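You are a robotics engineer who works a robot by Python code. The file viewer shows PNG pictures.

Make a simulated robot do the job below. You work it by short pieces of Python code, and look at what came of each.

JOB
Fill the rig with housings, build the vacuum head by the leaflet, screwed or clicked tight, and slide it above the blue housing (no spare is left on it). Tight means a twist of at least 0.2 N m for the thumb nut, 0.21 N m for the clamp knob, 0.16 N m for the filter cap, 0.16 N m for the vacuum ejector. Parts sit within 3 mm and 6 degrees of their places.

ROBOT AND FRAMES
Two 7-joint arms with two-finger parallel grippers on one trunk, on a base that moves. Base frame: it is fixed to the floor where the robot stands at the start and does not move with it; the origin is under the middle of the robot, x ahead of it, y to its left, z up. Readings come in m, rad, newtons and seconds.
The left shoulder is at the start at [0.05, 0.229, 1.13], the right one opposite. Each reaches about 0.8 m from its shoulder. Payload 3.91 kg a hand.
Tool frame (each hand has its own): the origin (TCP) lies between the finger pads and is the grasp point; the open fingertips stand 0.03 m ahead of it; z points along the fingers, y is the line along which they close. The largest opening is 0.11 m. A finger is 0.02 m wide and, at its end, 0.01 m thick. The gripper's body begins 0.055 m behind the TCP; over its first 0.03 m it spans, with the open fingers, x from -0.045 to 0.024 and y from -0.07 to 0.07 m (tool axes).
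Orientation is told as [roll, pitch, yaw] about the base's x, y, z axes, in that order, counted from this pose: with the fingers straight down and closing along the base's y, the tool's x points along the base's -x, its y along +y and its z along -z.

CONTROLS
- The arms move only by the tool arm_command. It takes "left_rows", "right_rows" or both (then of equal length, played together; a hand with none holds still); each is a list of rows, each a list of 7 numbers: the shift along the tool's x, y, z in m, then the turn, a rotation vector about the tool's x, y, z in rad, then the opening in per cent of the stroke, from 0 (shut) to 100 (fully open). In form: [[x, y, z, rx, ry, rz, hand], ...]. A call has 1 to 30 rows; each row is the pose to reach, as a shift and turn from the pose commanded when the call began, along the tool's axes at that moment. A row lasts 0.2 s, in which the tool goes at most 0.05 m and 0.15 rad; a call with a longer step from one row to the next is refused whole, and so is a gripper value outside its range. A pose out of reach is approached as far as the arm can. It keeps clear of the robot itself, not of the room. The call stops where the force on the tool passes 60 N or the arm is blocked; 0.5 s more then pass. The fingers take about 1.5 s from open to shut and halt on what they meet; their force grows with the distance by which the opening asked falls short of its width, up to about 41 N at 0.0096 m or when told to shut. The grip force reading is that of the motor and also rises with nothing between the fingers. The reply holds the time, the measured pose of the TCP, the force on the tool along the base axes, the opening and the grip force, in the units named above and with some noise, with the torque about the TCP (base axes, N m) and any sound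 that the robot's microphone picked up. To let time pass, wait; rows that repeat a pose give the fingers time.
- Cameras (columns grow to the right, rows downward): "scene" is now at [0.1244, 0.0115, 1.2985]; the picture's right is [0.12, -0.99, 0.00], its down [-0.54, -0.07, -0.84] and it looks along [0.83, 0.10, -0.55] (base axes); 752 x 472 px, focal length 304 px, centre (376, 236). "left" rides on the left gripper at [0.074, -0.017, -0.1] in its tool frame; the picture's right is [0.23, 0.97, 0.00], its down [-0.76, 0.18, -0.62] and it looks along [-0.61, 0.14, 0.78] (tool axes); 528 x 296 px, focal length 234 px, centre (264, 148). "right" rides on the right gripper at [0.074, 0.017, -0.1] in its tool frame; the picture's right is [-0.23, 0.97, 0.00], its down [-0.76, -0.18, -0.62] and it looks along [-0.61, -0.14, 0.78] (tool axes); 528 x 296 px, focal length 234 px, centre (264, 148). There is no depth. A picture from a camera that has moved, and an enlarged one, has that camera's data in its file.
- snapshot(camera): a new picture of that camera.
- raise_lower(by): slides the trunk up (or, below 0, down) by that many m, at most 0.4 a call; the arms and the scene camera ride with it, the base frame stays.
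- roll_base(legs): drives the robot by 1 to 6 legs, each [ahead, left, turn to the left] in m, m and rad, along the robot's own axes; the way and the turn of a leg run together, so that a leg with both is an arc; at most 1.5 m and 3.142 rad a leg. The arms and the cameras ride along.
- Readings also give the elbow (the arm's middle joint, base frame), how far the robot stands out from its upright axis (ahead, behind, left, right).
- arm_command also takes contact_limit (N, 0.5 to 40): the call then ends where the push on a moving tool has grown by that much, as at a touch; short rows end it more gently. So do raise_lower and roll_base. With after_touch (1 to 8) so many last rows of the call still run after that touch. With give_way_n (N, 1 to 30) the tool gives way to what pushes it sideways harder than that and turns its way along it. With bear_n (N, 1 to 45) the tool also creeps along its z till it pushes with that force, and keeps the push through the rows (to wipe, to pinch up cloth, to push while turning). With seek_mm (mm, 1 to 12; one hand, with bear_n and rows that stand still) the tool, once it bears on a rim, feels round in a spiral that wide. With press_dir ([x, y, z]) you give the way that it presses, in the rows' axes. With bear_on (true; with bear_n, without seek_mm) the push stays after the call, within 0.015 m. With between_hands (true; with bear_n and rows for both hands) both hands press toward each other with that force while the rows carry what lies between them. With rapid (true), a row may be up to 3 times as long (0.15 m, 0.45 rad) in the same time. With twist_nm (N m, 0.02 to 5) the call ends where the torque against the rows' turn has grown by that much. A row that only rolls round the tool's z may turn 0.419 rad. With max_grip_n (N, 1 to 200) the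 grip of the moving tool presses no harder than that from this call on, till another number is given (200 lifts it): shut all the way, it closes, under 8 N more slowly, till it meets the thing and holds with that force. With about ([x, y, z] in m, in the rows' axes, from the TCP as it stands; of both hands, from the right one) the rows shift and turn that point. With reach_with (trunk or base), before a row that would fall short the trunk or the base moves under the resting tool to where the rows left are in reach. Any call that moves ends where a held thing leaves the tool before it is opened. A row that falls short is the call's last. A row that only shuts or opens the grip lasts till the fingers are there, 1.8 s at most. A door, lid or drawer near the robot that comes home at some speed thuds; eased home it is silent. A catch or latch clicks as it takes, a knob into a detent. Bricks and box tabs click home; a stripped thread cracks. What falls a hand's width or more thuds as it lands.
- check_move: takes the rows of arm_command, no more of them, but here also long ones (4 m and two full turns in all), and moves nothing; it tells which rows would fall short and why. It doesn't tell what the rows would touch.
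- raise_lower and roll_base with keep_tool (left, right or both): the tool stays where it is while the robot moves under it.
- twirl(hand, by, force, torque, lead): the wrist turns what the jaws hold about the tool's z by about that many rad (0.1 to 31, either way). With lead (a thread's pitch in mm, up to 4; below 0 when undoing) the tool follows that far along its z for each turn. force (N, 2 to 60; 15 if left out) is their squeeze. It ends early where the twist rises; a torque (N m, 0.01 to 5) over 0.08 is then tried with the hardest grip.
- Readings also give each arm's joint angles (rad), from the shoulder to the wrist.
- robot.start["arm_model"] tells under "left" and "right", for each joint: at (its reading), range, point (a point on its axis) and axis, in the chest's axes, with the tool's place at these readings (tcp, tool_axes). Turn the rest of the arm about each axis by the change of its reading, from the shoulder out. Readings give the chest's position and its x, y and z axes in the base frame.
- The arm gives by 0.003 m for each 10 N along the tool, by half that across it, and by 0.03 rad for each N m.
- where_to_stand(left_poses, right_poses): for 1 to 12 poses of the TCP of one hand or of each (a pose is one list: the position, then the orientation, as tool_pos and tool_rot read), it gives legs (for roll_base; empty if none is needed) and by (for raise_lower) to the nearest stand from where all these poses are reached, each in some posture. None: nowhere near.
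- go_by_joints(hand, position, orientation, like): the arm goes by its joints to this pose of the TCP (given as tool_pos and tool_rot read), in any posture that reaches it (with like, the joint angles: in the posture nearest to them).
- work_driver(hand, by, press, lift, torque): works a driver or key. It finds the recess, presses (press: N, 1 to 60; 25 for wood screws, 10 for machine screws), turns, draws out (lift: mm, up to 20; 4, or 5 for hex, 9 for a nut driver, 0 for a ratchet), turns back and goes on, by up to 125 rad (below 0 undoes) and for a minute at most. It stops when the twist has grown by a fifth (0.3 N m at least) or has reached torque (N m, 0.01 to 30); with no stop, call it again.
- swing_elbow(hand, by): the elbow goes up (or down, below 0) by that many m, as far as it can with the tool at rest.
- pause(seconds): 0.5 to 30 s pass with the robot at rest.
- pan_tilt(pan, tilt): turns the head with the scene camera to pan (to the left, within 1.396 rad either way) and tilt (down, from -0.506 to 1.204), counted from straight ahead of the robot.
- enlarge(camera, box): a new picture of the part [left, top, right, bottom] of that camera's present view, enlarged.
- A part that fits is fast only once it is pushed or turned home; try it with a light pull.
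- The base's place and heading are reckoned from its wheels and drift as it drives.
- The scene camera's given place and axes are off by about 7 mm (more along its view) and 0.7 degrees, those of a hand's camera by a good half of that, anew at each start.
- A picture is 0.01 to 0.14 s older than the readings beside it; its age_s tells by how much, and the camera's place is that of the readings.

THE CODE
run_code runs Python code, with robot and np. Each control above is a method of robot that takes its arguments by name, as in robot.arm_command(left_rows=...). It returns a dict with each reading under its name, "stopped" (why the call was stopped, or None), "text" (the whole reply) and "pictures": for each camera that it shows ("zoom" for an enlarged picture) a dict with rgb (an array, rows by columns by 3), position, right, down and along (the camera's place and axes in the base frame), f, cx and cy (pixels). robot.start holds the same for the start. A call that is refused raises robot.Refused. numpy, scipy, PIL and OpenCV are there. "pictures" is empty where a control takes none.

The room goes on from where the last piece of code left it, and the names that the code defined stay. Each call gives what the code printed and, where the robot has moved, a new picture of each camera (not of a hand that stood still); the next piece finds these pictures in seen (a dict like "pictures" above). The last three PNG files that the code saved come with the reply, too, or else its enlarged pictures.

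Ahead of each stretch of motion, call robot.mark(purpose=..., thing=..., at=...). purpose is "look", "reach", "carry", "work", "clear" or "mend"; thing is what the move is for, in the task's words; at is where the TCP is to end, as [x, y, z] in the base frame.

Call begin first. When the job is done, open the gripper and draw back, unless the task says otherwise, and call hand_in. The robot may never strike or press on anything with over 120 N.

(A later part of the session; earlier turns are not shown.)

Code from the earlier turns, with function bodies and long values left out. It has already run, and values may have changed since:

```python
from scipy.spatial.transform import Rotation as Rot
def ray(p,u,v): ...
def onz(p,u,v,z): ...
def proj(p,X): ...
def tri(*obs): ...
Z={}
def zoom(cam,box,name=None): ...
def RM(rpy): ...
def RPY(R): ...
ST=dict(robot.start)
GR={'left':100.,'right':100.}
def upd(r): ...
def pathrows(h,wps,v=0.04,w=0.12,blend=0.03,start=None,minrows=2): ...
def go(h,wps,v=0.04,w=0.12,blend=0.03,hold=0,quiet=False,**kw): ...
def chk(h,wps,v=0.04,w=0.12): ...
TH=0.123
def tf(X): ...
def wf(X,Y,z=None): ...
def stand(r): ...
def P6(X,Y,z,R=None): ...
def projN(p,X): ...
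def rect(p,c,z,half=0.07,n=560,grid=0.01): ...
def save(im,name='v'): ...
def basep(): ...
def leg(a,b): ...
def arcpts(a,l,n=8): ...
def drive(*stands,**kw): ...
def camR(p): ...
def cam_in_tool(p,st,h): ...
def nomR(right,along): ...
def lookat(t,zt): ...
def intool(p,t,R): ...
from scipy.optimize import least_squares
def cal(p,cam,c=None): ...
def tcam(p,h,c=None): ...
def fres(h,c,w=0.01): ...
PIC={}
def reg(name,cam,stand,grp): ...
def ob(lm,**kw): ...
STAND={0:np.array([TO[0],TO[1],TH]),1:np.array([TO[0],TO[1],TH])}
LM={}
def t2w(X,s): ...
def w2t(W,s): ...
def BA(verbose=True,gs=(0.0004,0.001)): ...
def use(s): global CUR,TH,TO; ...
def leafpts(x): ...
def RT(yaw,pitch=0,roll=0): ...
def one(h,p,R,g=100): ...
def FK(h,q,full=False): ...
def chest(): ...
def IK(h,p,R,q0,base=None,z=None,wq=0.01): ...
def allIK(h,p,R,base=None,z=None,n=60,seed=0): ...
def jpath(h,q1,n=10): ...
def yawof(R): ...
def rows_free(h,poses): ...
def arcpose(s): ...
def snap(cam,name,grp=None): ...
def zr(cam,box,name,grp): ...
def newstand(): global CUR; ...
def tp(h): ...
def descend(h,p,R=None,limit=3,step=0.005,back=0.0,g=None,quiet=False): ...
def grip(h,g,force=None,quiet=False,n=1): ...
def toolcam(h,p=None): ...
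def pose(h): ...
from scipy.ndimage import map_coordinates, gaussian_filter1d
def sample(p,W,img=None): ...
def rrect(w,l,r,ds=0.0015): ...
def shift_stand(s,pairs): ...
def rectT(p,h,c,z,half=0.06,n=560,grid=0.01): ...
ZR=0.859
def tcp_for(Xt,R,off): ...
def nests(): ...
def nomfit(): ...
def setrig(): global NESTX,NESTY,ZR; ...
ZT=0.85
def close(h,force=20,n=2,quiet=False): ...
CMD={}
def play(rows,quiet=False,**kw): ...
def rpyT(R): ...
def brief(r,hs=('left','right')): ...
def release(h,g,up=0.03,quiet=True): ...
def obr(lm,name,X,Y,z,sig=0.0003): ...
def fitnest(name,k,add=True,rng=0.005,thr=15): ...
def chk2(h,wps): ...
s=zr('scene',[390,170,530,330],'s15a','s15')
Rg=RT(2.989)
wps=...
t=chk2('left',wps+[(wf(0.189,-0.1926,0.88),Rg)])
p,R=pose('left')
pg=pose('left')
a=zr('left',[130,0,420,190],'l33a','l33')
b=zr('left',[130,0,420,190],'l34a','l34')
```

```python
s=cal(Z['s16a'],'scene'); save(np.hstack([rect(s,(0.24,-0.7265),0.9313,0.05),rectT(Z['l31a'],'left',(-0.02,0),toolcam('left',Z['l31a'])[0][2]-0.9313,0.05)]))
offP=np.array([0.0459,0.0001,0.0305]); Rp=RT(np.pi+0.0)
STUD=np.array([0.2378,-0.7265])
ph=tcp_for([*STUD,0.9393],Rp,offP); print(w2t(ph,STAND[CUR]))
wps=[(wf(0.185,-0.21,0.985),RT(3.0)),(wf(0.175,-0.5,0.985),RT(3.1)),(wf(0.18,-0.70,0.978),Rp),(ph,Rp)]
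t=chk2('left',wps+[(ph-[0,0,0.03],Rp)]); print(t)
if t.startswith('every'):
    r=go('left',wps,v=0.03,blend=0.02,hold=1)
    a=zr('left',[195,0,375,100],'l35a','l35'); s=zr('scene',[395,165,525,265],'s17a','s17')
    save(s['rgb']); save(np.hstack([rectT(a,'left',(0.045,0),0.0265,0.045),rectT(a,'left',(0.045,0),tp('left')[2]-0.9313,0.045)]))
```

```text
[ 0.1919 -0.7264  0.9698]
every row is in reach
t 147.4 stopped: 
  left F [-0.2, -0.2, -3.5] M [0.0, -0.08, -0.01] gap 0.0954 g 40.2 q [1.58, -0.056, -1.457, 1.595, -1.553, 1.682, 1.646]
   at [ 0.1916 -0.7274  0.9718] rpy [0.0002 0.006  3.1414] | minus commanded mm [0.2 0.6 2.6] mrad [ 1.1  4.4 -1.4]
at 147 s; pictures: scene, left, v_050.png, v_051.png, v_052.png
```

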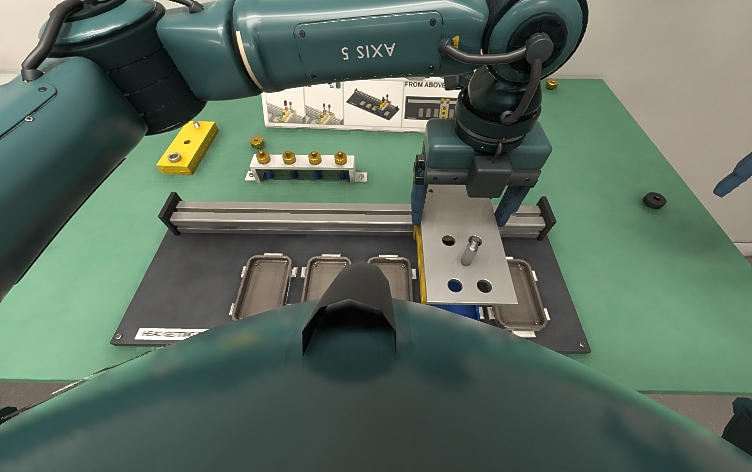

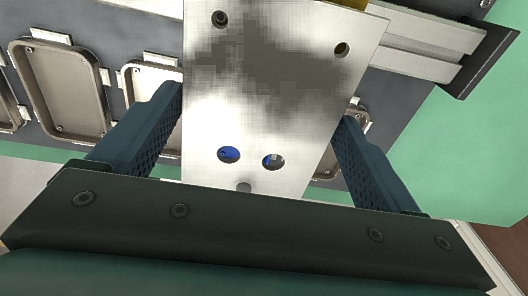

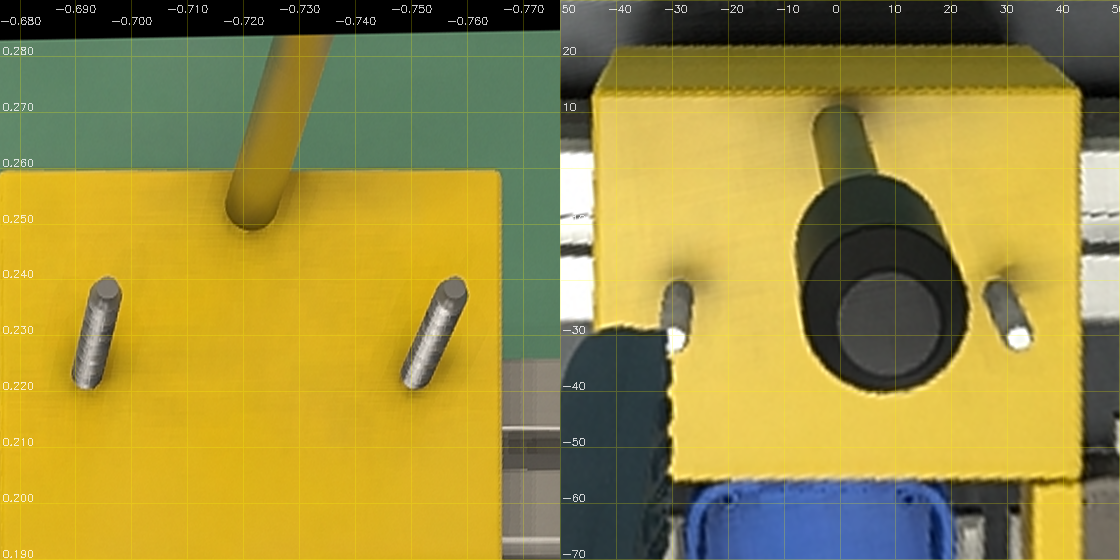

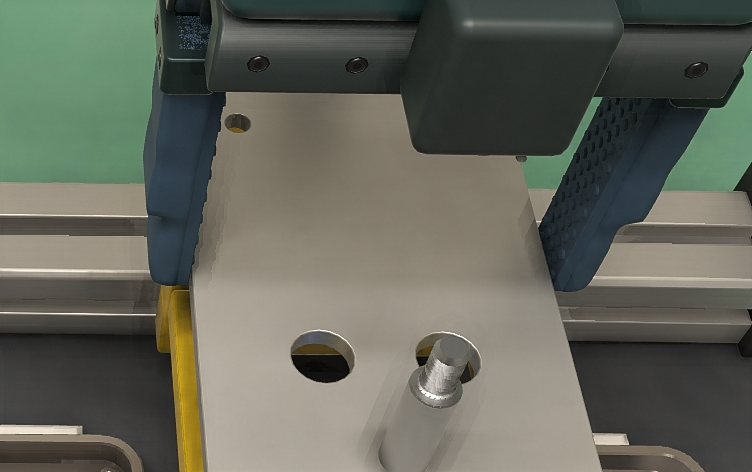

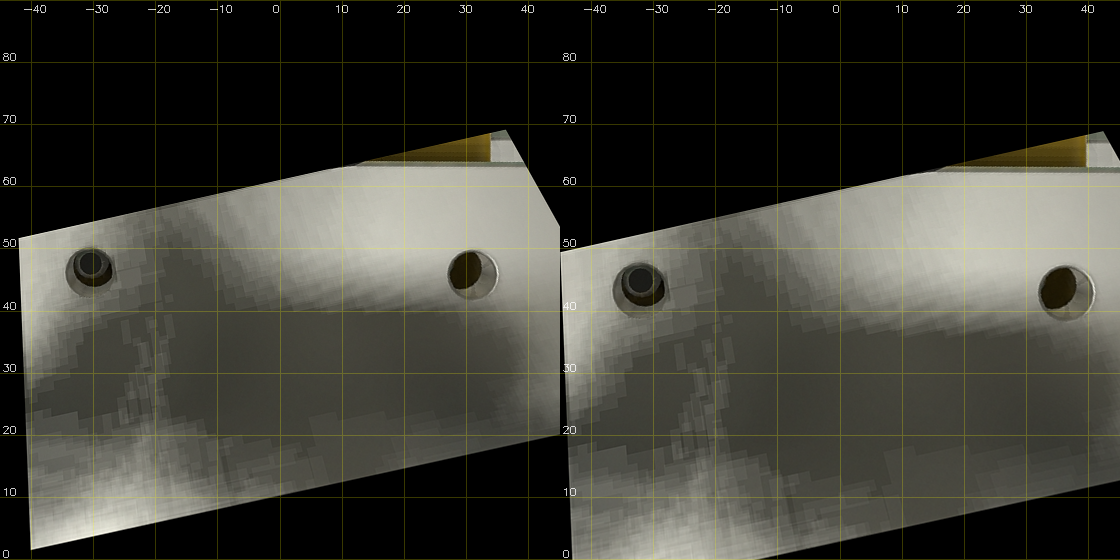

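```python
p,R=pose('left')
def descend(h,p,R=None,limit=3,step=0.005,back=0.0,g=None,quiet=False,lat_in=0.006):
    p0,Q0=pose(h); R=Q0 if R is None else R; p=np.array(p); n=max(2,int(np.ceil(abs(p[2]-p0[2])/step))); n=min(n,28)
    rv=Rot.from_matrix(Q0.T@R).as_rotvec(); g=GR[h] if g is None else g; rows=[]
    for k in range(1,n+1):
        s=k/n; d=p-p0; s2=min(1,max(s,s*abs(d[2])/lat_in)); d=np.array([d[0]*s2,d[1]*s2,d[2]*s])
        rows.append([float(x) for x in list(Q0.T@d)+list(rv*s2)+[g]])
    kw={}
    if back: rows.append([float(x) for x in list(Q0.T@np.array([0,0,back]))+[0,0,0,g]]); kw['after_touch']=1
    return play({h:rows},quiet,contact_limit=limit,**kw)
tg=p+R@np.array([-0.0011,-0.0013,0]); tg[2]=0.9125+0.0305-0.005
r=descend('left',tg,R,limit=4,step=0.003,lat_in=0.005)
a=zr('left',[195,0,375,100],'l36a','l36'); s=zr('scene',[395,165,525,265],'s18a','s18'); save(s['rgb']); save(a['rgb'])
```

```text
t 150.0 stopped: stopped in row 10 (left hand): the force on the tool changed by as much as was asked; the commanded pose now l
  left F [0.0, 0.4, -2.0] M [0.07, -0.13, 0.04] gap 0.0954 g 40.1 q [1.543, -0.047, -1.497, 1.611, -1.592, 1.646, 1.649]
   at [ 0.1907 -0.7259  0.9473] rpy [-0.0003  0.0034  3.1401] | minus commanded mm [0. 0. 0.] mrad [0. 0. 0.]
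at 150 s; pictures: scene, left, v_053.png, v_054.png
```

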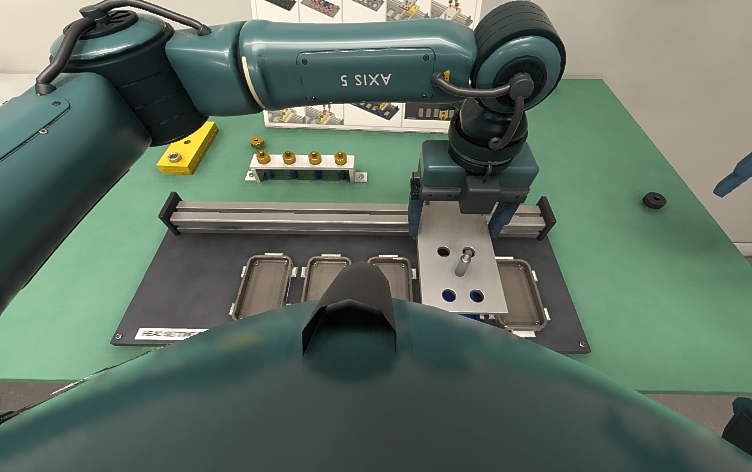

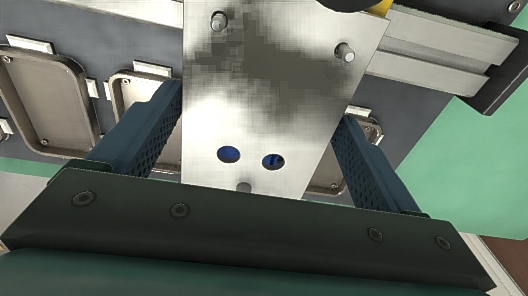

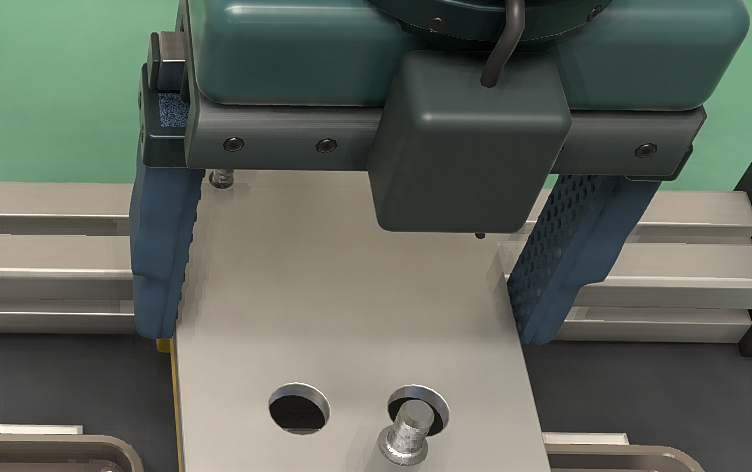

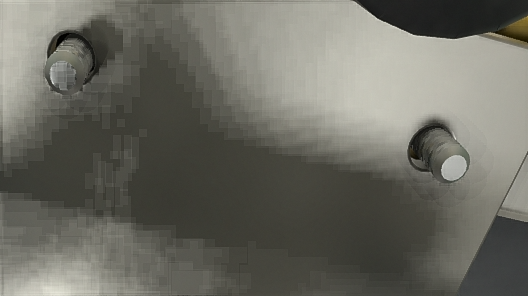

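```python
def onzT(name,h,u,v,z): return onz(tcam(Z[name],h),u,v,z)
for z in [0.010,0.012,0.014,0.016,0.0265]:
    A_=onzT('l36a','left',62,75,z);B_=onzT('l36a','left',455,167,z); print(z,A_,B_,np.linalg.norm(A_-B_))
print(np.linalg.norm(LM['c_stL']-LM['c_stR']),np.linalg.norm(LM['p_h1']-LM['p_h2']))
save(rectT(Z['l36a'],'left',(0.045,0),0.0265,0.045,n=700))
```

```text
0.01 [ 0.0472 -0.0299  0.01  ] [0.0475 0.0294 0.01  ] 0.05924847319293749
0.012 [ 0.0468 -0.0301  0.012 ] [0.047  0.0302 0.012 ] 0.060363460007512956
0.014 [ 0.0463 -0.0304  0.014 ] [0.0466 0.0311 0.014 ] 0.0614784468220884
0.016 [ 0.0459 -0.0306  0.016 ] [0.0461 0.032  0.016 ] 0.06259343363666385
0.0265 [ 0.0435 -0.032   0.0265] [0.0438 0.0365 0.0265] 0.06844711441318498
0.06203890173221092 0.062042131666875916
at 150 s; pictures: v_055.png
```

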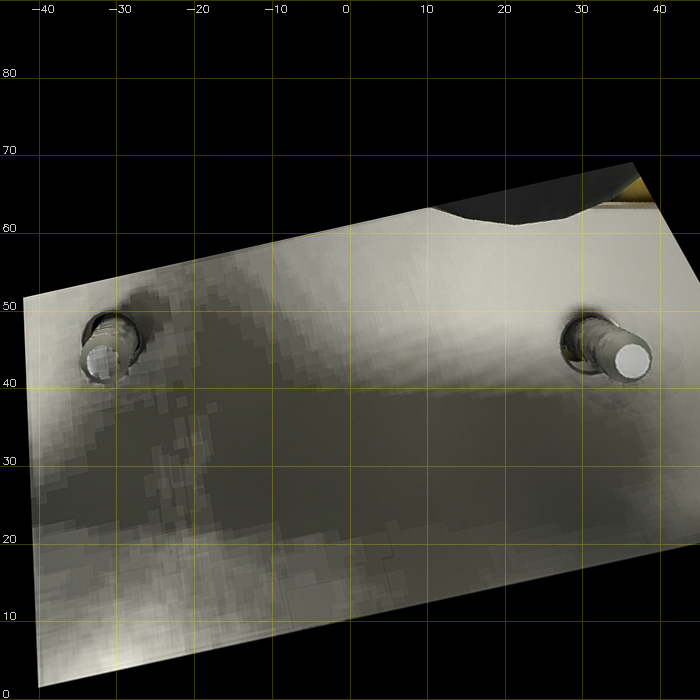

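```python
r=play({'left':[[0,0,0.0013,0,0,0,0],[0,0,0.0027,0,0,0,0],[0,0,0.0027,0,0,0,0],[0,0,0.0027,0,0,0,0]]})
a=zr('left',[195,0,375,100],'l37a','l37'); save(np.hstack([Z['l36a']['rgb'],a['rgb']]))
```

```text
t 150.9 stopped: 
  left F [0.0, -1.2, 2.2] M [0.19, -0.08, -0.03] gap 0.0954 g 40.4 q [1.543, -0.051, -1.499, 1.607, -1.59, 1.649, 1.648]
   at [ 0.1901 -0.7249  0.9472] rpy [0.0053 0.0033 3.1413] | minus commanded mm [-0.6  1.1  2.6] mrad [ 5.6 -0.1  1.2]
at 151 s; pictures: scene, v_056.png
```

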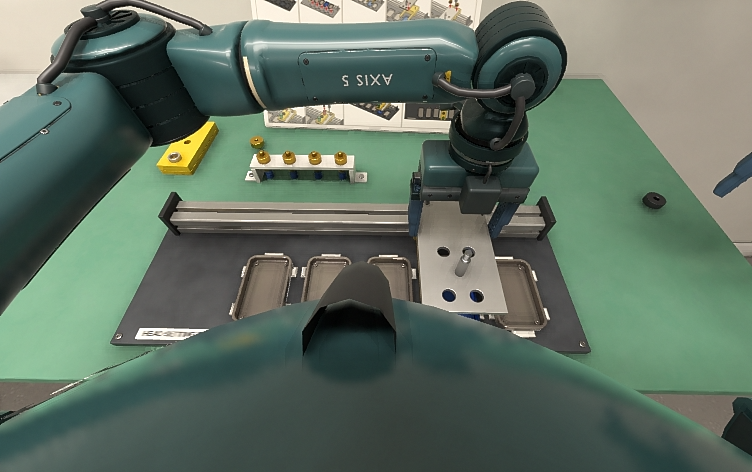

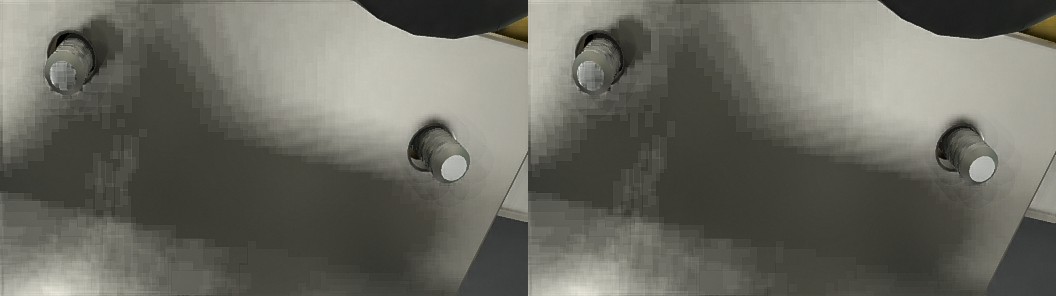

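```python
robot.mark(purpose='clear',thing='plate',at=[float(x) for x in wf(0.19,-0.725,1.03)])
r=play({'left':[[0,0,-0.002,0,0,0,100.]]},True)
p=pose('left')[0]
r=go('left',[(p+[0,0,0.085],None,100)],v=0.03,quiet=True)
snap('left','l38','l38'); a=zr('left',[170,0,370,150],'l38a','l38')
Rg=RT(np.pi); robot.mark(purpose='reach',thing='thumb nut',at=[float(x) for x in wf(0.449,-0.380,0.885)])
wps=[(wf(0.22,-0.62,1.04),None,70),(wf(0.40,-0.40,1.0),Rg,42),(wf(0.449,-0.380,0.95),Rg,42),(wf(0.449,-0.380,0.92),Rg,42)]
t=chk2('left',wps+[(wf(0.449,-0.380,0.882),Rg)]); print(t)
if t.startswith('every'):
    r=go('left',wps,v=0.04)
    b=zr('left',[220,50,308,120],'l39a','l39'); s=zr('scene',[395,175,525,320],'s19a','s19'); s2=zr('scene',[228,125,290,165],'s19b','s19')
    save(np.hstack([a['rgb'],b['rgb']])); save(s['rgb']); save(s2['rgb'])
```

```text
every row is in reach
t 156.2 stopped: 
  left F [-0.9, 0.1, 0.9] M [-0.01, 0.02, 0.02] gap 0.046 g 0.2 q [1.515, 0.461, -1.503, 0.916, -1.639, 1.581, 0.442]
   at [ 0.4498 -0.381   0.9192] rpy [0.0046 0.0056 3.1361] | minus commanded mm [-1.   0.4 -0.7] mrad [ 0.6  4.2 -4.4]
at 156 s; pictures: scene, left, v_057.png, v_058.png, v_059.png
```

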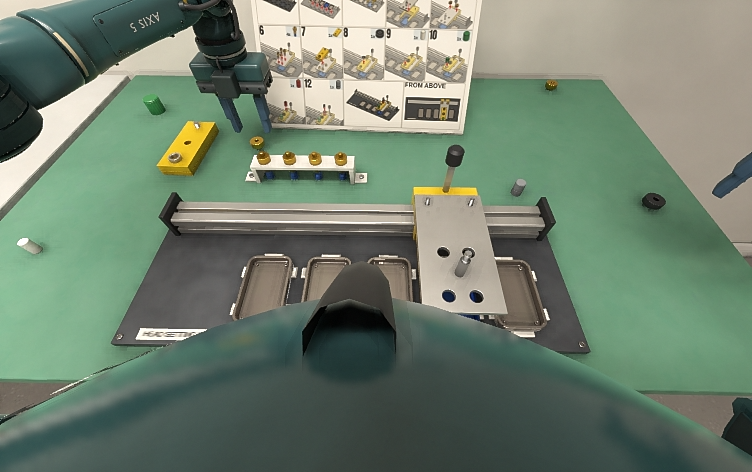

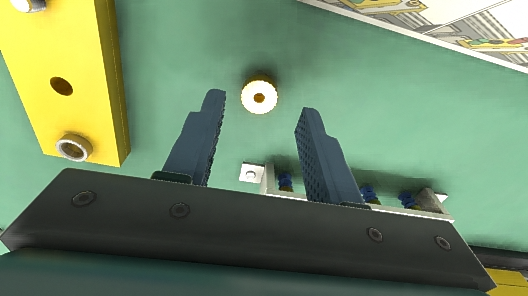

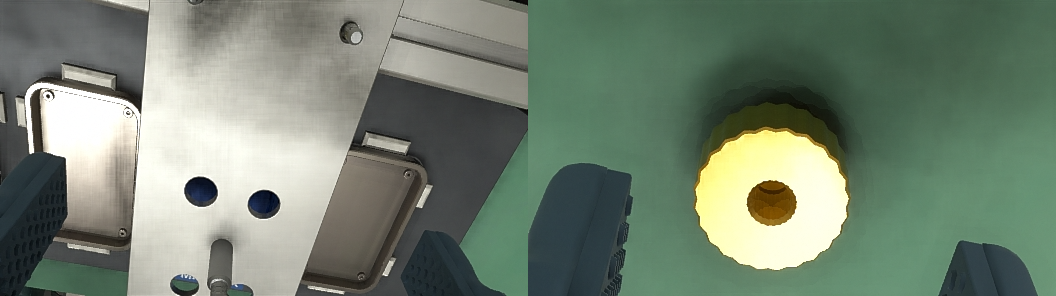

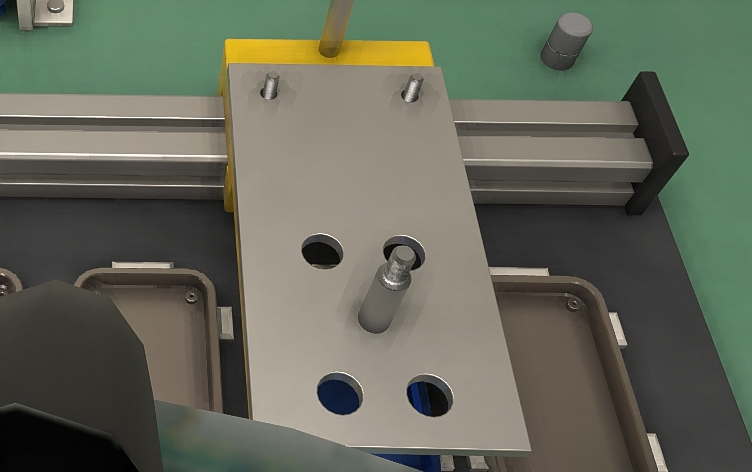

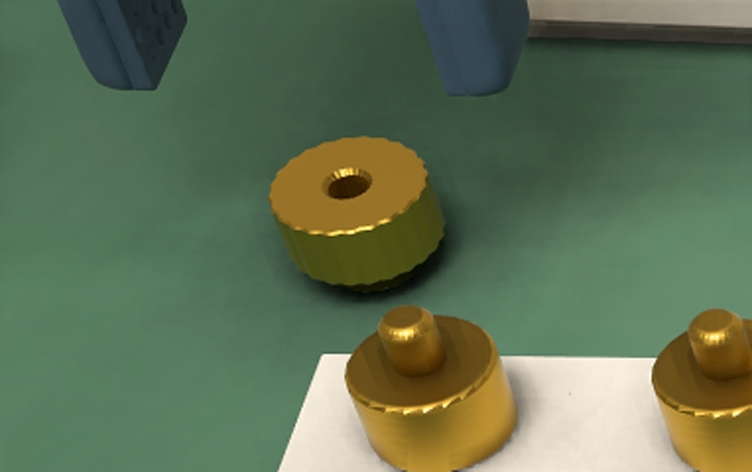

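```python
def fitcirc(q,c,z,r,rng=0.0015,arc=None,fixr=False,sign=0,chan=None,n=72,tf_=None):
    """circle in the plane z of q's frame; returns centre, radius, rms, edge points"""
    c=np.array(c,float); ang=np.linspace(0,2*np.pi,n,endpoint=False) if arc is None else np.linspace(arc[0],arc[1],n)
    N=np.c_[np.cos(ang),np.sin(ang)]
    for R_ in [rng,rng/2,max(rng/3,0.0005)]:
        t=np.arange(-R_-0.0006,R_+0.0006,0.00004); Q=c+N[:,None,:]*(r+t)[None,:,None]; W=np.concatenate([Q,np.full(Q.shape[:2]+(1,),z)],-1)
        rgb,ok=sample(q,tf_(W) if tf_ else W); G=gaussian_filter1d(rgb,3,axis=1,order=1)
        if chan is not None: S=sign*(G@np.array(chan,float))
        else: S=np.linalg.norm(G,axis=-1) if sign==0 else sign*G.mean(-1)
        S[:,np.abs(t)>R_]=-1e9; j=S.argmax(1); st=S[np.arange(n),j]; good=ok.all(1)&(st>0.25*np.percentile(st,75))
        P=Q[np.arange(n),j][good]; r0=r
        s=least_squares(lambda x:np.r_[(np.linalg.norm(P-x[:2],axis=1)-x[2])/0.00015,(x[2]-r0)/(1e-6 if fixr else 1)],np.r_[c,r],loss='cauchy',x_scale=1e-3); c=s.x[:2]; r=s.x[2]
    return c,r,np.median(np.abs(s.fun[:-1]))*0.15,good.sum()
def circT(name,c,z,r,**kw):
    o=fitcirc(tcam(Z[name],PIC[name][0]),c,z,r,**kw); print(name,'tool circle z %.4f'%z,o[0],'r %.5f rms %.2f n %d'%o[1:]); return o[0],o[1]
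def circW(name,c,z,r,**kw):
    cam,st,g=PIC[name]; o=fitcirc(cal(Z[name],cam),c,z,r,tf_=lambda W:t2w(W,STAND[st]),**kw); print(name,'table circle z %.4f'%z,o[0],'r %.5f rms %.2f n %d'%o[1:]); return o[0],o[1]
def triT(*obs):
    X,e=tri(*[(cal(Z[n],PIC[n][0]),u,v) for n,u,v in obs]); return w2t(X,STAND[PIC[obs[0][0]][1]]),np.round(np.array(e)*1000,2)
print(triT(('s19b',348,183),('l39a',244,203)))
zt=tp('left')[2]-0.864
c,r_=circT('l39a',onzT('l39a','left',244,202,zt)[:2],zt,0.0118,sign=-1)
circW('s19b',(0.4494,-0.380),0.864,0.0118,sign=-1)
save(np.hstack([rectT(Z['l39a'],'left',(0,0),zt,0.02,grid=0.005),rect(cal(Z['s19b'],'scene'),(0.445,-0.38),0.864,0.025,grid=0.005)]))
```

```text
(array([ 0.4472, -0.3798,  0.8646]), array([0.77, 0.77]))
l39a tool circle z 0.0552 [-0.003  -0.0015] r 0.01264 rms 0.13 n 72
s19b table circle z 0.8640 [ 0.4476 -0.3804] r 0.01299 rms 0.10 n 72
at 156 s; pictures: v_060.png
```

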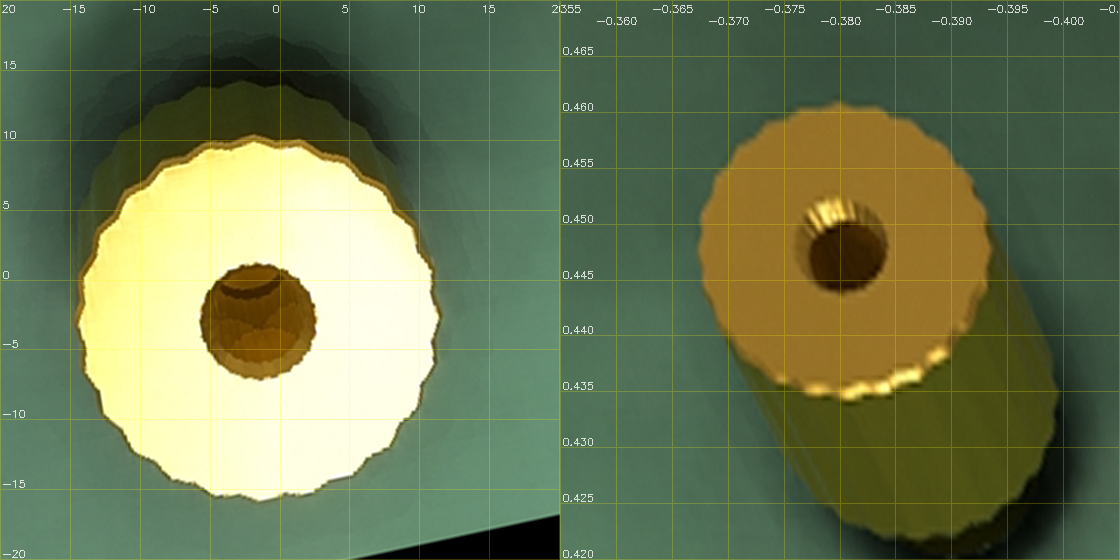

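```python
p,R=pose('left'); tg=p+R@np.array([c[0],c[1],zt]); tg[2]=0.8835
r=go('left',[(tg+[0,0,0.018],RT(np.pi),36),(tg,RT(np.pi),33)],v=0.012,blend=0.003,hold=1)
b=zr('left',[220,85,308,150],'l40a','l40'); zt=tp('left')[2]-0.864
c,r_=circT('l40a',(0,0),zt,0.0128,sign=-1,rng=0.003)
save(rectT(Z['l40a'],'left',(0,0),zt,0.02,grid=0.005))
```

```text
t 157.8 stopped: 
  left F [1.0, 0.3, -0.5] M [0.02, 0.0, 0.03] gap 0.0358 g 0.0 q [1.454, 0.48, -1.51, 0.941, -1.656, 1.51, 0.457]
   at [ 0.4474 -0.3806  0.883 ] rpy [-0.0038 -0.0043 -3.1361] | minus commanded mm [-0.2 -1.  -1.2] mrad [-3.2 -0.1  1.1]
l40a tool circle z 0.0190 [ 0.0007 -0.0006] r 0.01274 rms 0.12 n 69
at 158 s; pictures: scene, left, v_061.png
```

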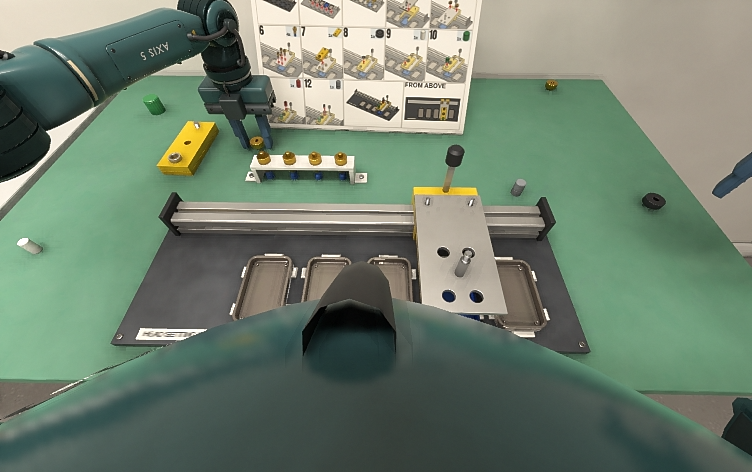

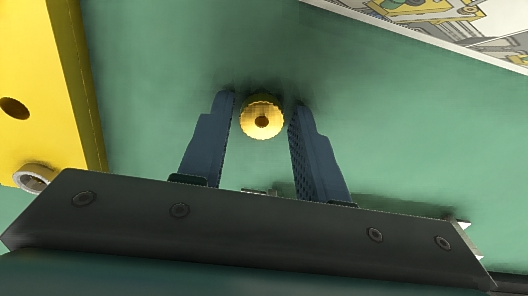

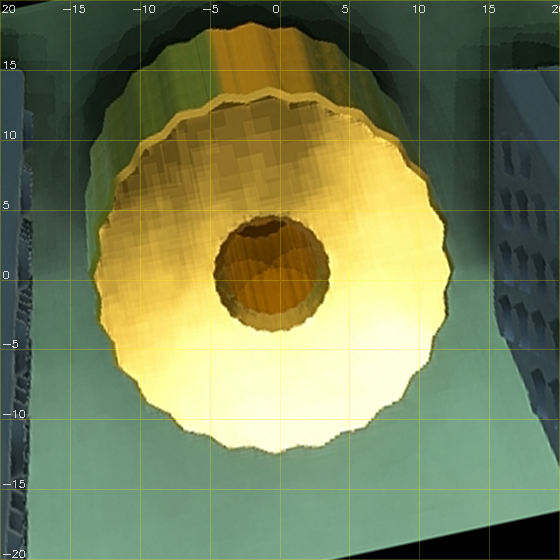

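```python
r=close('left',20); pg=pose('left'); b=zr('left',[220,85,308,150],'l41a','l41')
robot.mark(purpose='carry',thing='thumb nut',at=[float(x) for x in wf(0.2378,-0.6955,0.965)])
zN=pg[0][2]-ZT
SL=np.array([0.2378,-0.6955,0.9313]); SR=np.array([0.2378,-0.7575,0.9313])
ph=tcp_for(SL+[0,0,0.024],RT(np.pi),[0.0005,0,zN])
wps=[(pg[0]+[0,0,0.07],None),(wf(0.40,-0.43,1.0),None),(wf(0.245,-0.63,1.03),RT(np.pi)),(ph+[0,0,0.03],None),(ph,None)]
t=chk2('left',wps); print(t,zN,w2t(ph,STAND[CUR]))
if t.startswith('every') and ST['left_finger_gap']>0.02:
    r=go('left',wps,v=0.04,hold=1)
    a=zr('left',[220,75,308,150],'l42a','l42'); s=zr('scene',[400,160,480,215],'s20a','s20'); snap('left','l42','l42')
    for n in ['l41a','l42a']: circT(n,(0,0),0.019,0.0128,sign=-1,rng=0.002)
    save(np.hstack([a['rgb'],rectT(a,'left',(0,0),tp('left')[2]-0.9313,0.02,n=296,grid=0.005)])); save(s['rgb'])
```

```text
t 159.0 stopped: 
  left F [0.0, -0.5, -0.2] M [0.03, -0.01, -0.01] gap 0.0242 g 19.9 q [1.454, 0.48, -1.51, 0.941, -1.656, 1.51, 0.457]
   at [ 0.4474 -0.3805  0.8832] rpy [-0.0042 -0.0043 -3.136 ] | minus commanded mm [-0.2 -0.9 -1. ] mrad [-3.6 -0.1  1.2]
every row is in reach 0.03315600937453056 [ 0.2373 -0.6955  0.9885]
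t 162.2 stopped: 
  left F [0.9, 0.1, 0.1] M [-0.04, -0.03, 0.02] gap 0.0242 g 19.6 q [1.658, 0.038, -1.489, 1.538, -1.484, 1.662, 1.497]
   at [ 0.2361 -0.6955  0.9873] rpy [0.0025 0.0047 3.1401] | minus commanded mm [-1.  -0.8 -1.1] mrad [-1.   4.6 -0.3]
l41a tool circle z 0.0190 [ 0.0007 -0.0001] r 0.01277 rms 0.16 n 64
l42a tool circle z 0.0190 [ 0.0009 -0.0001] r 0.01263 rms 0.21 n 48
at 162 s; pictures: scene, left, v_062.png, v_063.png
```

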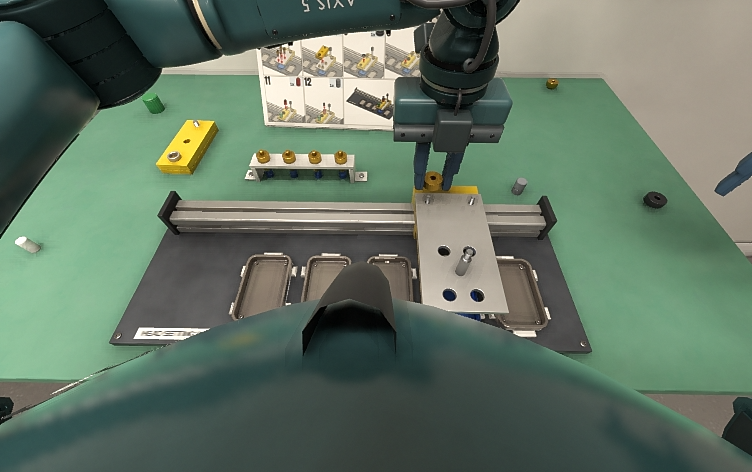

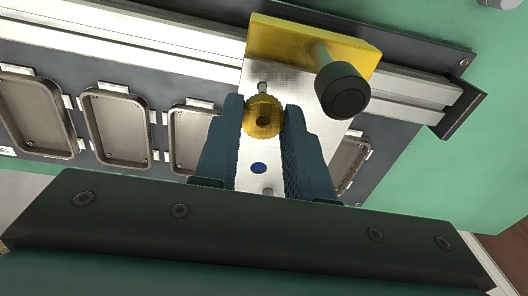

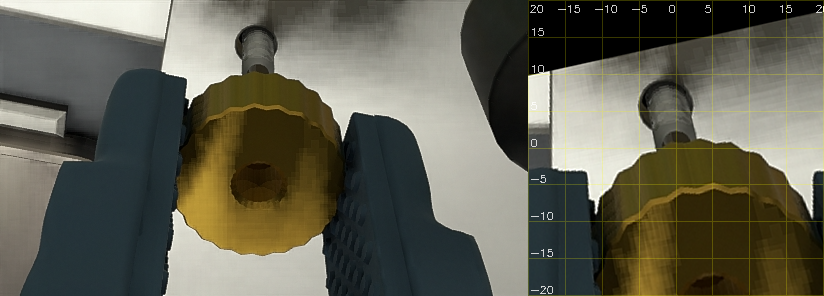

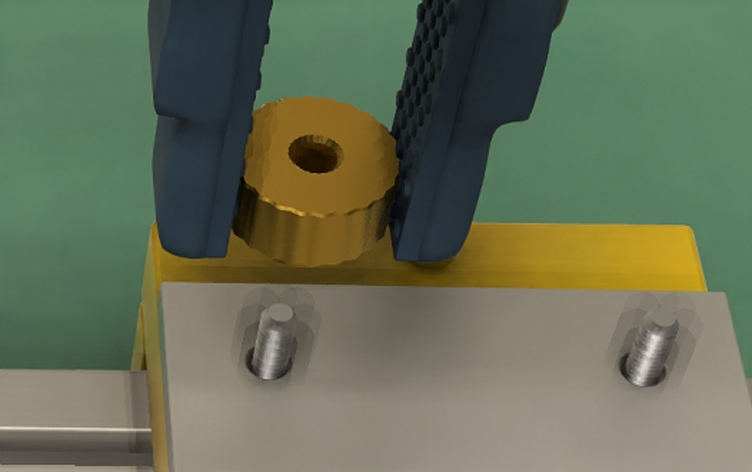

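```python
def relvec(sn,s_part,s_tgt,ztgt,hn,h_part,h_tgt,zpart):
    """vector from the held part's mark to the target's mark, in table axes"""
    h=PIC[hn][0]; sc=cal(Z[sn],'scene'); tc=tcam(Z[hn],h); p,R=toolcam(h,Z[hn])
    Tg=onz(sc,*s_tgt,ztgt); Pt=onz(tc,*h_part,zpart)
    def f(T):
        a=(projN(sc,T+R@Pt)-s_part)*np.linalg.norm(Tg-sc['position'])/sc['f']
        X=R.T@(Tg-T); b=(projN(tc,X)-h_tgt)*np.linalg.norm(X-tc['position'])/tc['f']; return np.r_[a,b]*1000
    s=least_squares(f,p,x_scale=1e-3); d=Rot.from_euler('z',-TH).apply(Tg-(s.x+R@Pt))
    print('target',w2t(Tg,STAND[CUR]),'part in tool',Pt,'hand off reading mm',np.round(1000*Rot.from_euler('z',-TH).apply(s.x-p),1),'res',np.round(s.fun,2),'\n  part->target mm',np.round(d*1000,2))
    return d
d=relvec('s20a',(316,153),(281,312.5),0.9313,'l42a',(259,185),(259,75),0.019)
d=relvec('s20a',(316,153),(281,312.5),0.9313,'l42a',(259,185),(259,75),0.020)
```

```text
target [ 0.2386 -0.6957  0.9313] part in tool [ 0.0006 -0.      0.019 ] hand off reading mm [ 1.8 -0.3 -1.4] res [-0.12 -0.   -0.12 -0.04] 
  part->target mm [  0.21   0.06 -35.62]
target [ 0.2386 -0.6957  0.9313] part in tool [-0.0001  0.0001  0.02  ] hand off reading mm [ 2.4 -0.2 -0.3] res [-0.09 -0.   -0.09 -0.03] 
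  part->target mm [  0.31   0.06 -35.72]
at 162 s; pictures: none, as the robot has not moved
```

```python
p=tp('left'); z0=p[2]-0.0216
r=descend('left',wf(p[0]+0.0003,p[1],z0-0.010),RT(np.pi),limit=3,step=0.003)
print('below first touch mm',1000*(z0-tp('left')[2]))
a=zr('left',[220,75,308,150],'l43a','l43'); s=zr('scene',[400,170,480,225],'s21a','s21'); save(a['rgb']); save(s['rgb'])
```

```text
t 165.2 stopped: stopped in row 11 (left hand): the force on the tool changed by as much as was asked; the commanded pose now l
  left F [0.0, -0.8, 0.4] M [0.01, -0.03, 0.0] gap 0.0242 g 18.8 q [1.614, 0.045, -1.529, 1.555, -1.529, 1.616, 1.503]
   at [ 0.2366 -0.6953  0.9595] rpy [ 0.0003 -0.0032  3.1412] | minus commanded mm [0. 0. 0.] mrad [0. 0. 0.]
below first touch mm 6.2411259515186
at 165 s; pictures: scene, left, v_064.png, v_065.png
```

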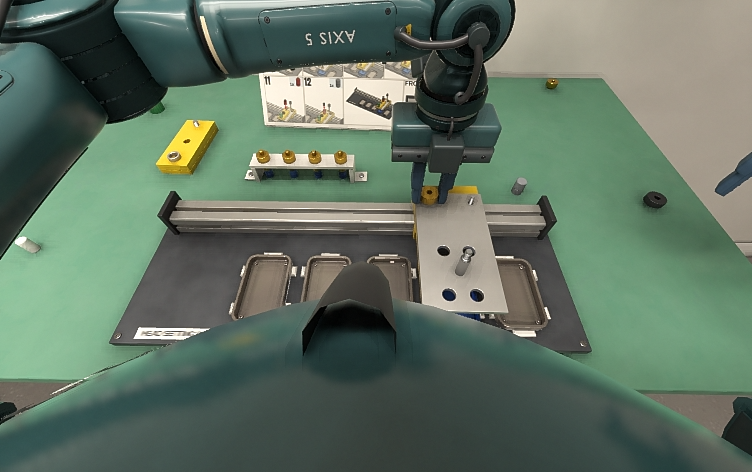

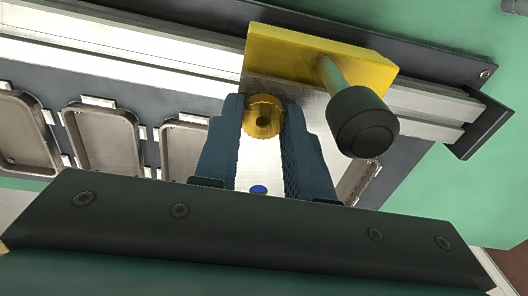

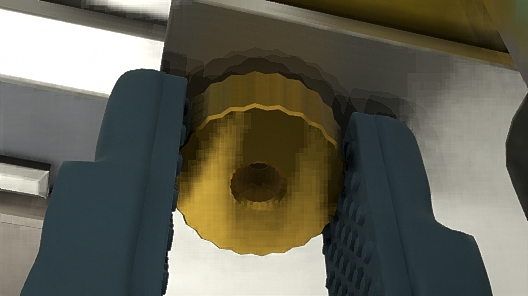

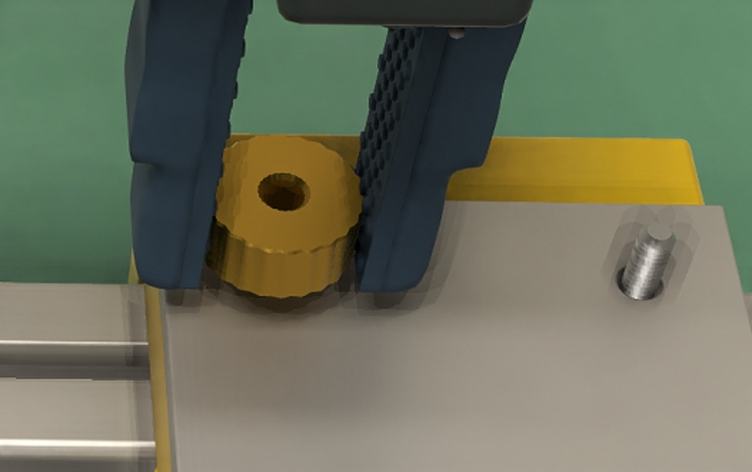

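```python
robot.mark(purpose='work',thing='thumb nut',at=[float(x) for x in wf(0.2366,-0.6953,0.953)])
def rollrows(ang,g,dz=0.0,step=0.38):
    n=int(np.ceil(abs(ang)/step))+1; sp=np.ones(n)
    if n>2: sp[0]=sp[-1]=0.5
    s=np.cumsum(sp)/sp.sum(); return [[0,0,float(dz*x),0,0,float(ang*x),float(g)] for x in s]
rows=rollrows(4.0,0)
print(robot.check_move(left_rows=rows)['text'])
z0=tp('left')[2]
r=play({'left':rows+[rows[-1]]},bear_n=3,twist_nm=0.15)
print('sank mm',1000*(z0-tp('left')[2])); print(r['text'].split('head pan')[1])
s=zr('scene',[400,170,480,225],'s22a','s22'); save(s['rgb'])
```

```text
every row is in reach
t 168.1 stopped: 
  left F [3.7, -1.5, 2.3] M [0.05, 0.01, 0.02] gap 0.0242 g 19.8 q [1.59, 0.045, -1.503, 1.552, -1.553, 1.635, -2.503]
   at [ 0.2376 -0.6945  0.9588] rpy [-0.005   0.0014 -0.8629] | minus commanded mm [0. 0. 0.] mrad [0. 0. 0.]
sank mm 0.622347035630022
, tilt: [0.0, 0.949]
stops so far: 1
at 168 s; pictures: scene, left, v_066.png
```

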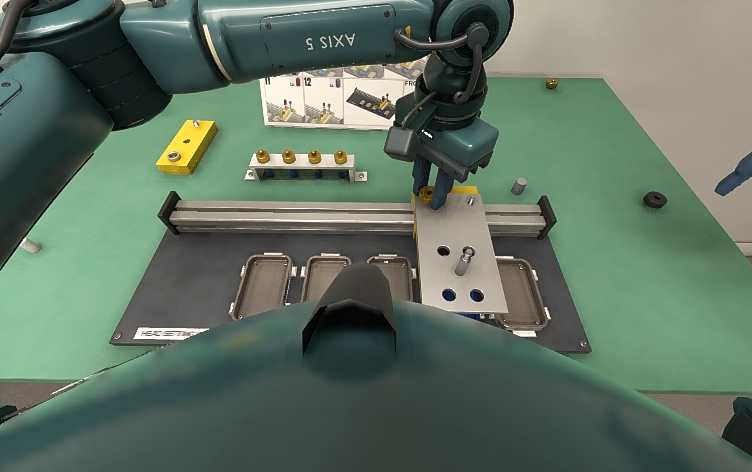

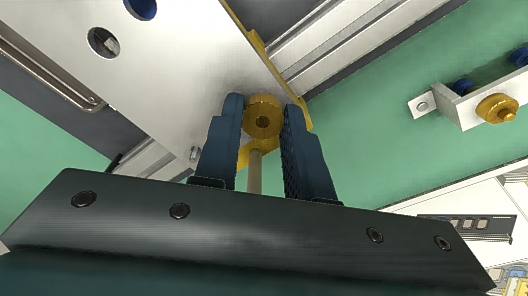

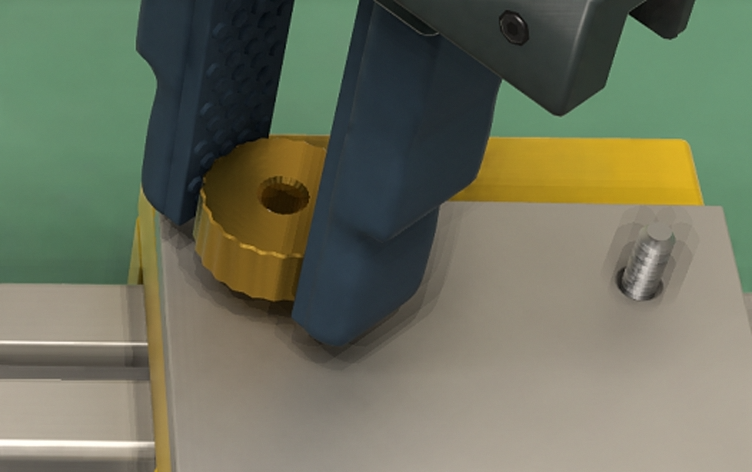

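```python
def twirl(h,by,**kw):
    z0=tp(h)[2]; r=upd(robot.twirl(hand=h,by=by,**kw)); brief(r,(h,)); CMD.pop(h,None); GR[h]=float(np.clip(r[h+'_finger_gap']/0.11*100,0,100))
    print('   at',tp(h),'rpy',np.round(rpyT(pose(h)[1]),3),'sank mm %.2f'%(1000*(z0-tp(h)[2]))); print(r['stopped']); return r
r=twirl('left',6.28,force=15,torque=0.25,lead=1.25)
s=zr('scene',[400,170,480,225],'s23a','s23'); save(s['rgb'])
```

```text
t 230.4 stopped: 
  left F [0.4, 0.0, 0.1] M [0.01, 0.01, 0.0] gap 0.0379 g 0.2 q [1.604, 0.04, -1.524, 1.548, -1.545, 1.628, -1.606]
  >> heard: click
  >> fingers rolled: 6.283
  >> strokes: 8
   at [ 0.2379 -0.6942  0.9574] rpy [ 0.008 -0.004  0.032] sank mm 1.41
None
at 230 s; pictures: scene, left, v_067.png
```

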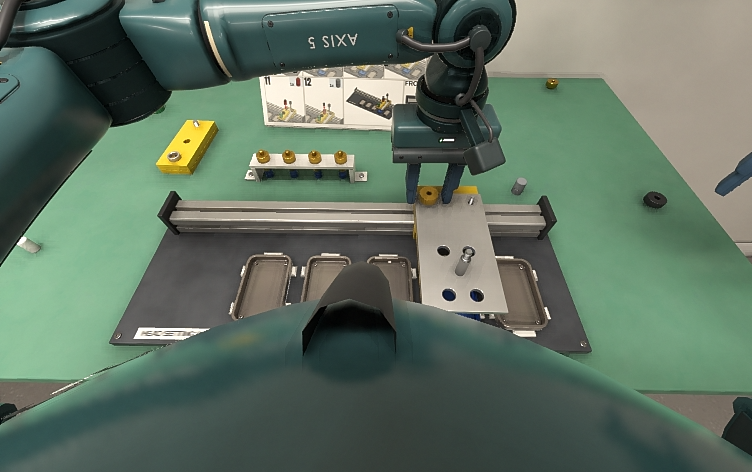

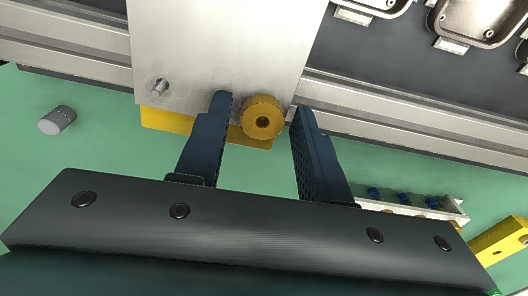

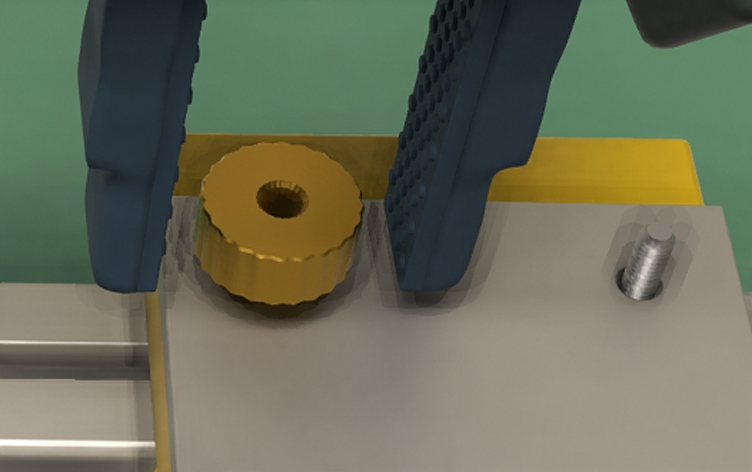

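```python
def q7(h): return ST[h+'_joint angles'][6]
def stroke(h,gopen,force,pitch,twist=0.08,qa=2.65,qb=-2.65,maxang=None,step=0.4,shift=None,bear=None):
    sg=1 if h=='left' else -1     # clockwise lowers the left q7 and raises the right one
    back=qa-sg*q7(h)
    if maxang is not None: back=min(back,max(0,maxang-(sg*q7(h)-qb)))
    rows=[[0,0,0,0,0,0,float(gopen)]] if abs(GR[h]-gopen)>1 and GR[h]<gopen else []
    if back>0.05: rows+=rollrows(-back,gopen,step=0.41)
    sh=np.zeros(3) if shift is None else np.array(shift,float)
    if shift is not None:
        k0=len(rows)-1
        for i,rw in enumerate(rows): rw[:3]=[float(x) for x in sh*(min(1,i/max(1,k0)) if k0>0 else 1)]
    last=list(rows[-1]) if rows else [0,0,0,0,0,0,0.]
    if back>0.05 or GR[h]>0: rows.append(last[:6]+[0.]); r=play({h:rows},True,max_grip_n=force)
    if rows and r['stopped']: brief(r,(h,)); return r
    ang=sg*q7(h)-qb
    if maxang is not None: ang=min(ang,maxang)
    q0=q7(h); g0=(ST[h+'_finger_gap'],ST[h+'_grasp_force']); kw={} if bear is None else dict(bear_n=bear)
    r=play({h:rollrows(ang,0,dz=0 if bear else pitch*1e-3*ang/6.283,step=step)},True,twist_nm=twist,**kw)
    snd=[l for l in r['text'].split('\n') if 'heard' in l]
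    print('stroke %.2f rad'%(sg*(q0-q7(h))),'gap,grip',g0,'F',r[h+'_ft_force'],'M',r[h+'_moment'],'z %.4f'%tp(h)[2],'t',r['t'],snd,(r['stopped'] or '')[:90]); return r
a=zr('left',[220,85,308,150],'l44a','l44'); circT('l44a',(0,0),0.019,0.0128,sign=-1,rng=0.003,chan=[1,0,-1])
r=stroke('left',28,10,1.3)
s=zr('scene',[400,170,480,225],'s24a','s24')
r=stroke('left',28,10,1.3)
s2=zr('scene',[400,170,480,225],'s25a','s25'); save(np.hstack([s['rgb'][100:360,150:420],s2['rgb'][100:360,150:420]])); save(s2['rgb'])
```

```text
l44a tool circle z 0.0190 [0.0002 0.    ] r 0.01254 rms 0.09 n 64
stroke 5.30 rad gap,grip (0.0249, 9.1) F [0.5, 1.2, 0.2] M [-0.06, 0.04, 0.03] z 0.9558 t 237.5 [] 
stroke 5.30 rad gap,grip (0.0252, 10.5) F [0.7, 0.3, 0.1] M [0.0, 0.02, -0.01] z 0.9561 t 245.4 []
at 245 s; pictures: scene, left, v_068.png, v_069.png
```

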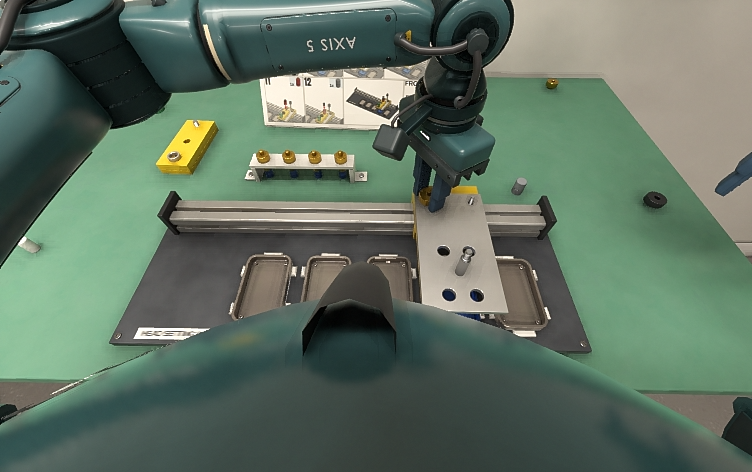

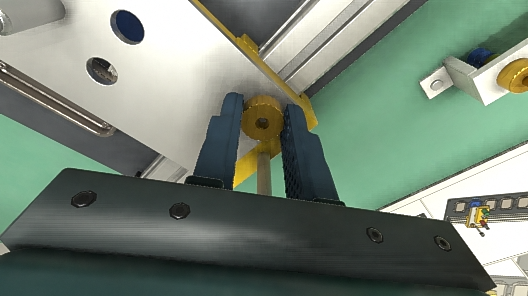

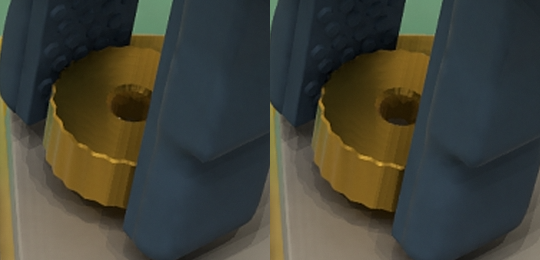

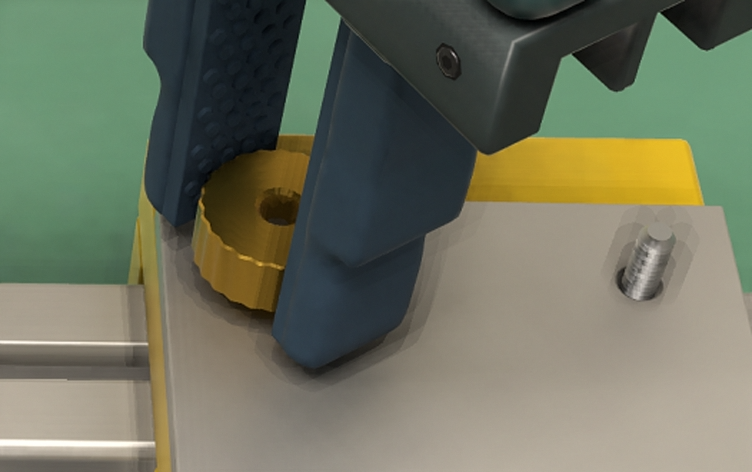

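```python
def zat(name,u,v,XY):
    """height at which the scene ray passes the upright axis XY"""
    o,d=ray(cal(Z[name],PIC[name][0]),u,v); A=t2w(np.r_[XY,0],STAND[PIC[name][1]])[:2]; t=((A-o[:2])@d[:2])/(d[:2]@d[:2]); X=o+t*d
    return round(float(X[2]),4),round(float(np.linalg.norm(X[:2]-A)),4)
for n,uv in [('s21a',(284,191)),('s23a',(282,199.5)),('s25a',(281,206.5))]: print(n,zat(n,*uv,(0.2386,-0.6957)))
print('plate hole',zat('s25a',640,283,(0.2386,-0.7577)),'stud tip',zat('s25a',659,232,(0.2386,-0.7577)))
for i in range(2):
    r=stroke('left',28,10,1.0,step=0.36)
    if r['stopped']: break
s2=zr('scene',[400,170,480,225],'s26a','s26'); save(s2['rgb'])
```

```text
s21a (0.9394, 0.0006)
s23a (0.9375, 0.0006)
s25a (0.9359, 0.0006)
plate hole (0.9186, 0.0003) stud tip (0.931, 0.0004)
stroke 4.38 rad gap,grip (0.0248, 10.0) F [0.0, 0.5, 0.4] M [-0.01, 0.0, -0.02] z 0.9546 t 253.2 [] stopped in row 15 (left hand): the torque grew by the amount asked; the commanded pose is
at 253 s; pictures: scene, left, v_070.png
```

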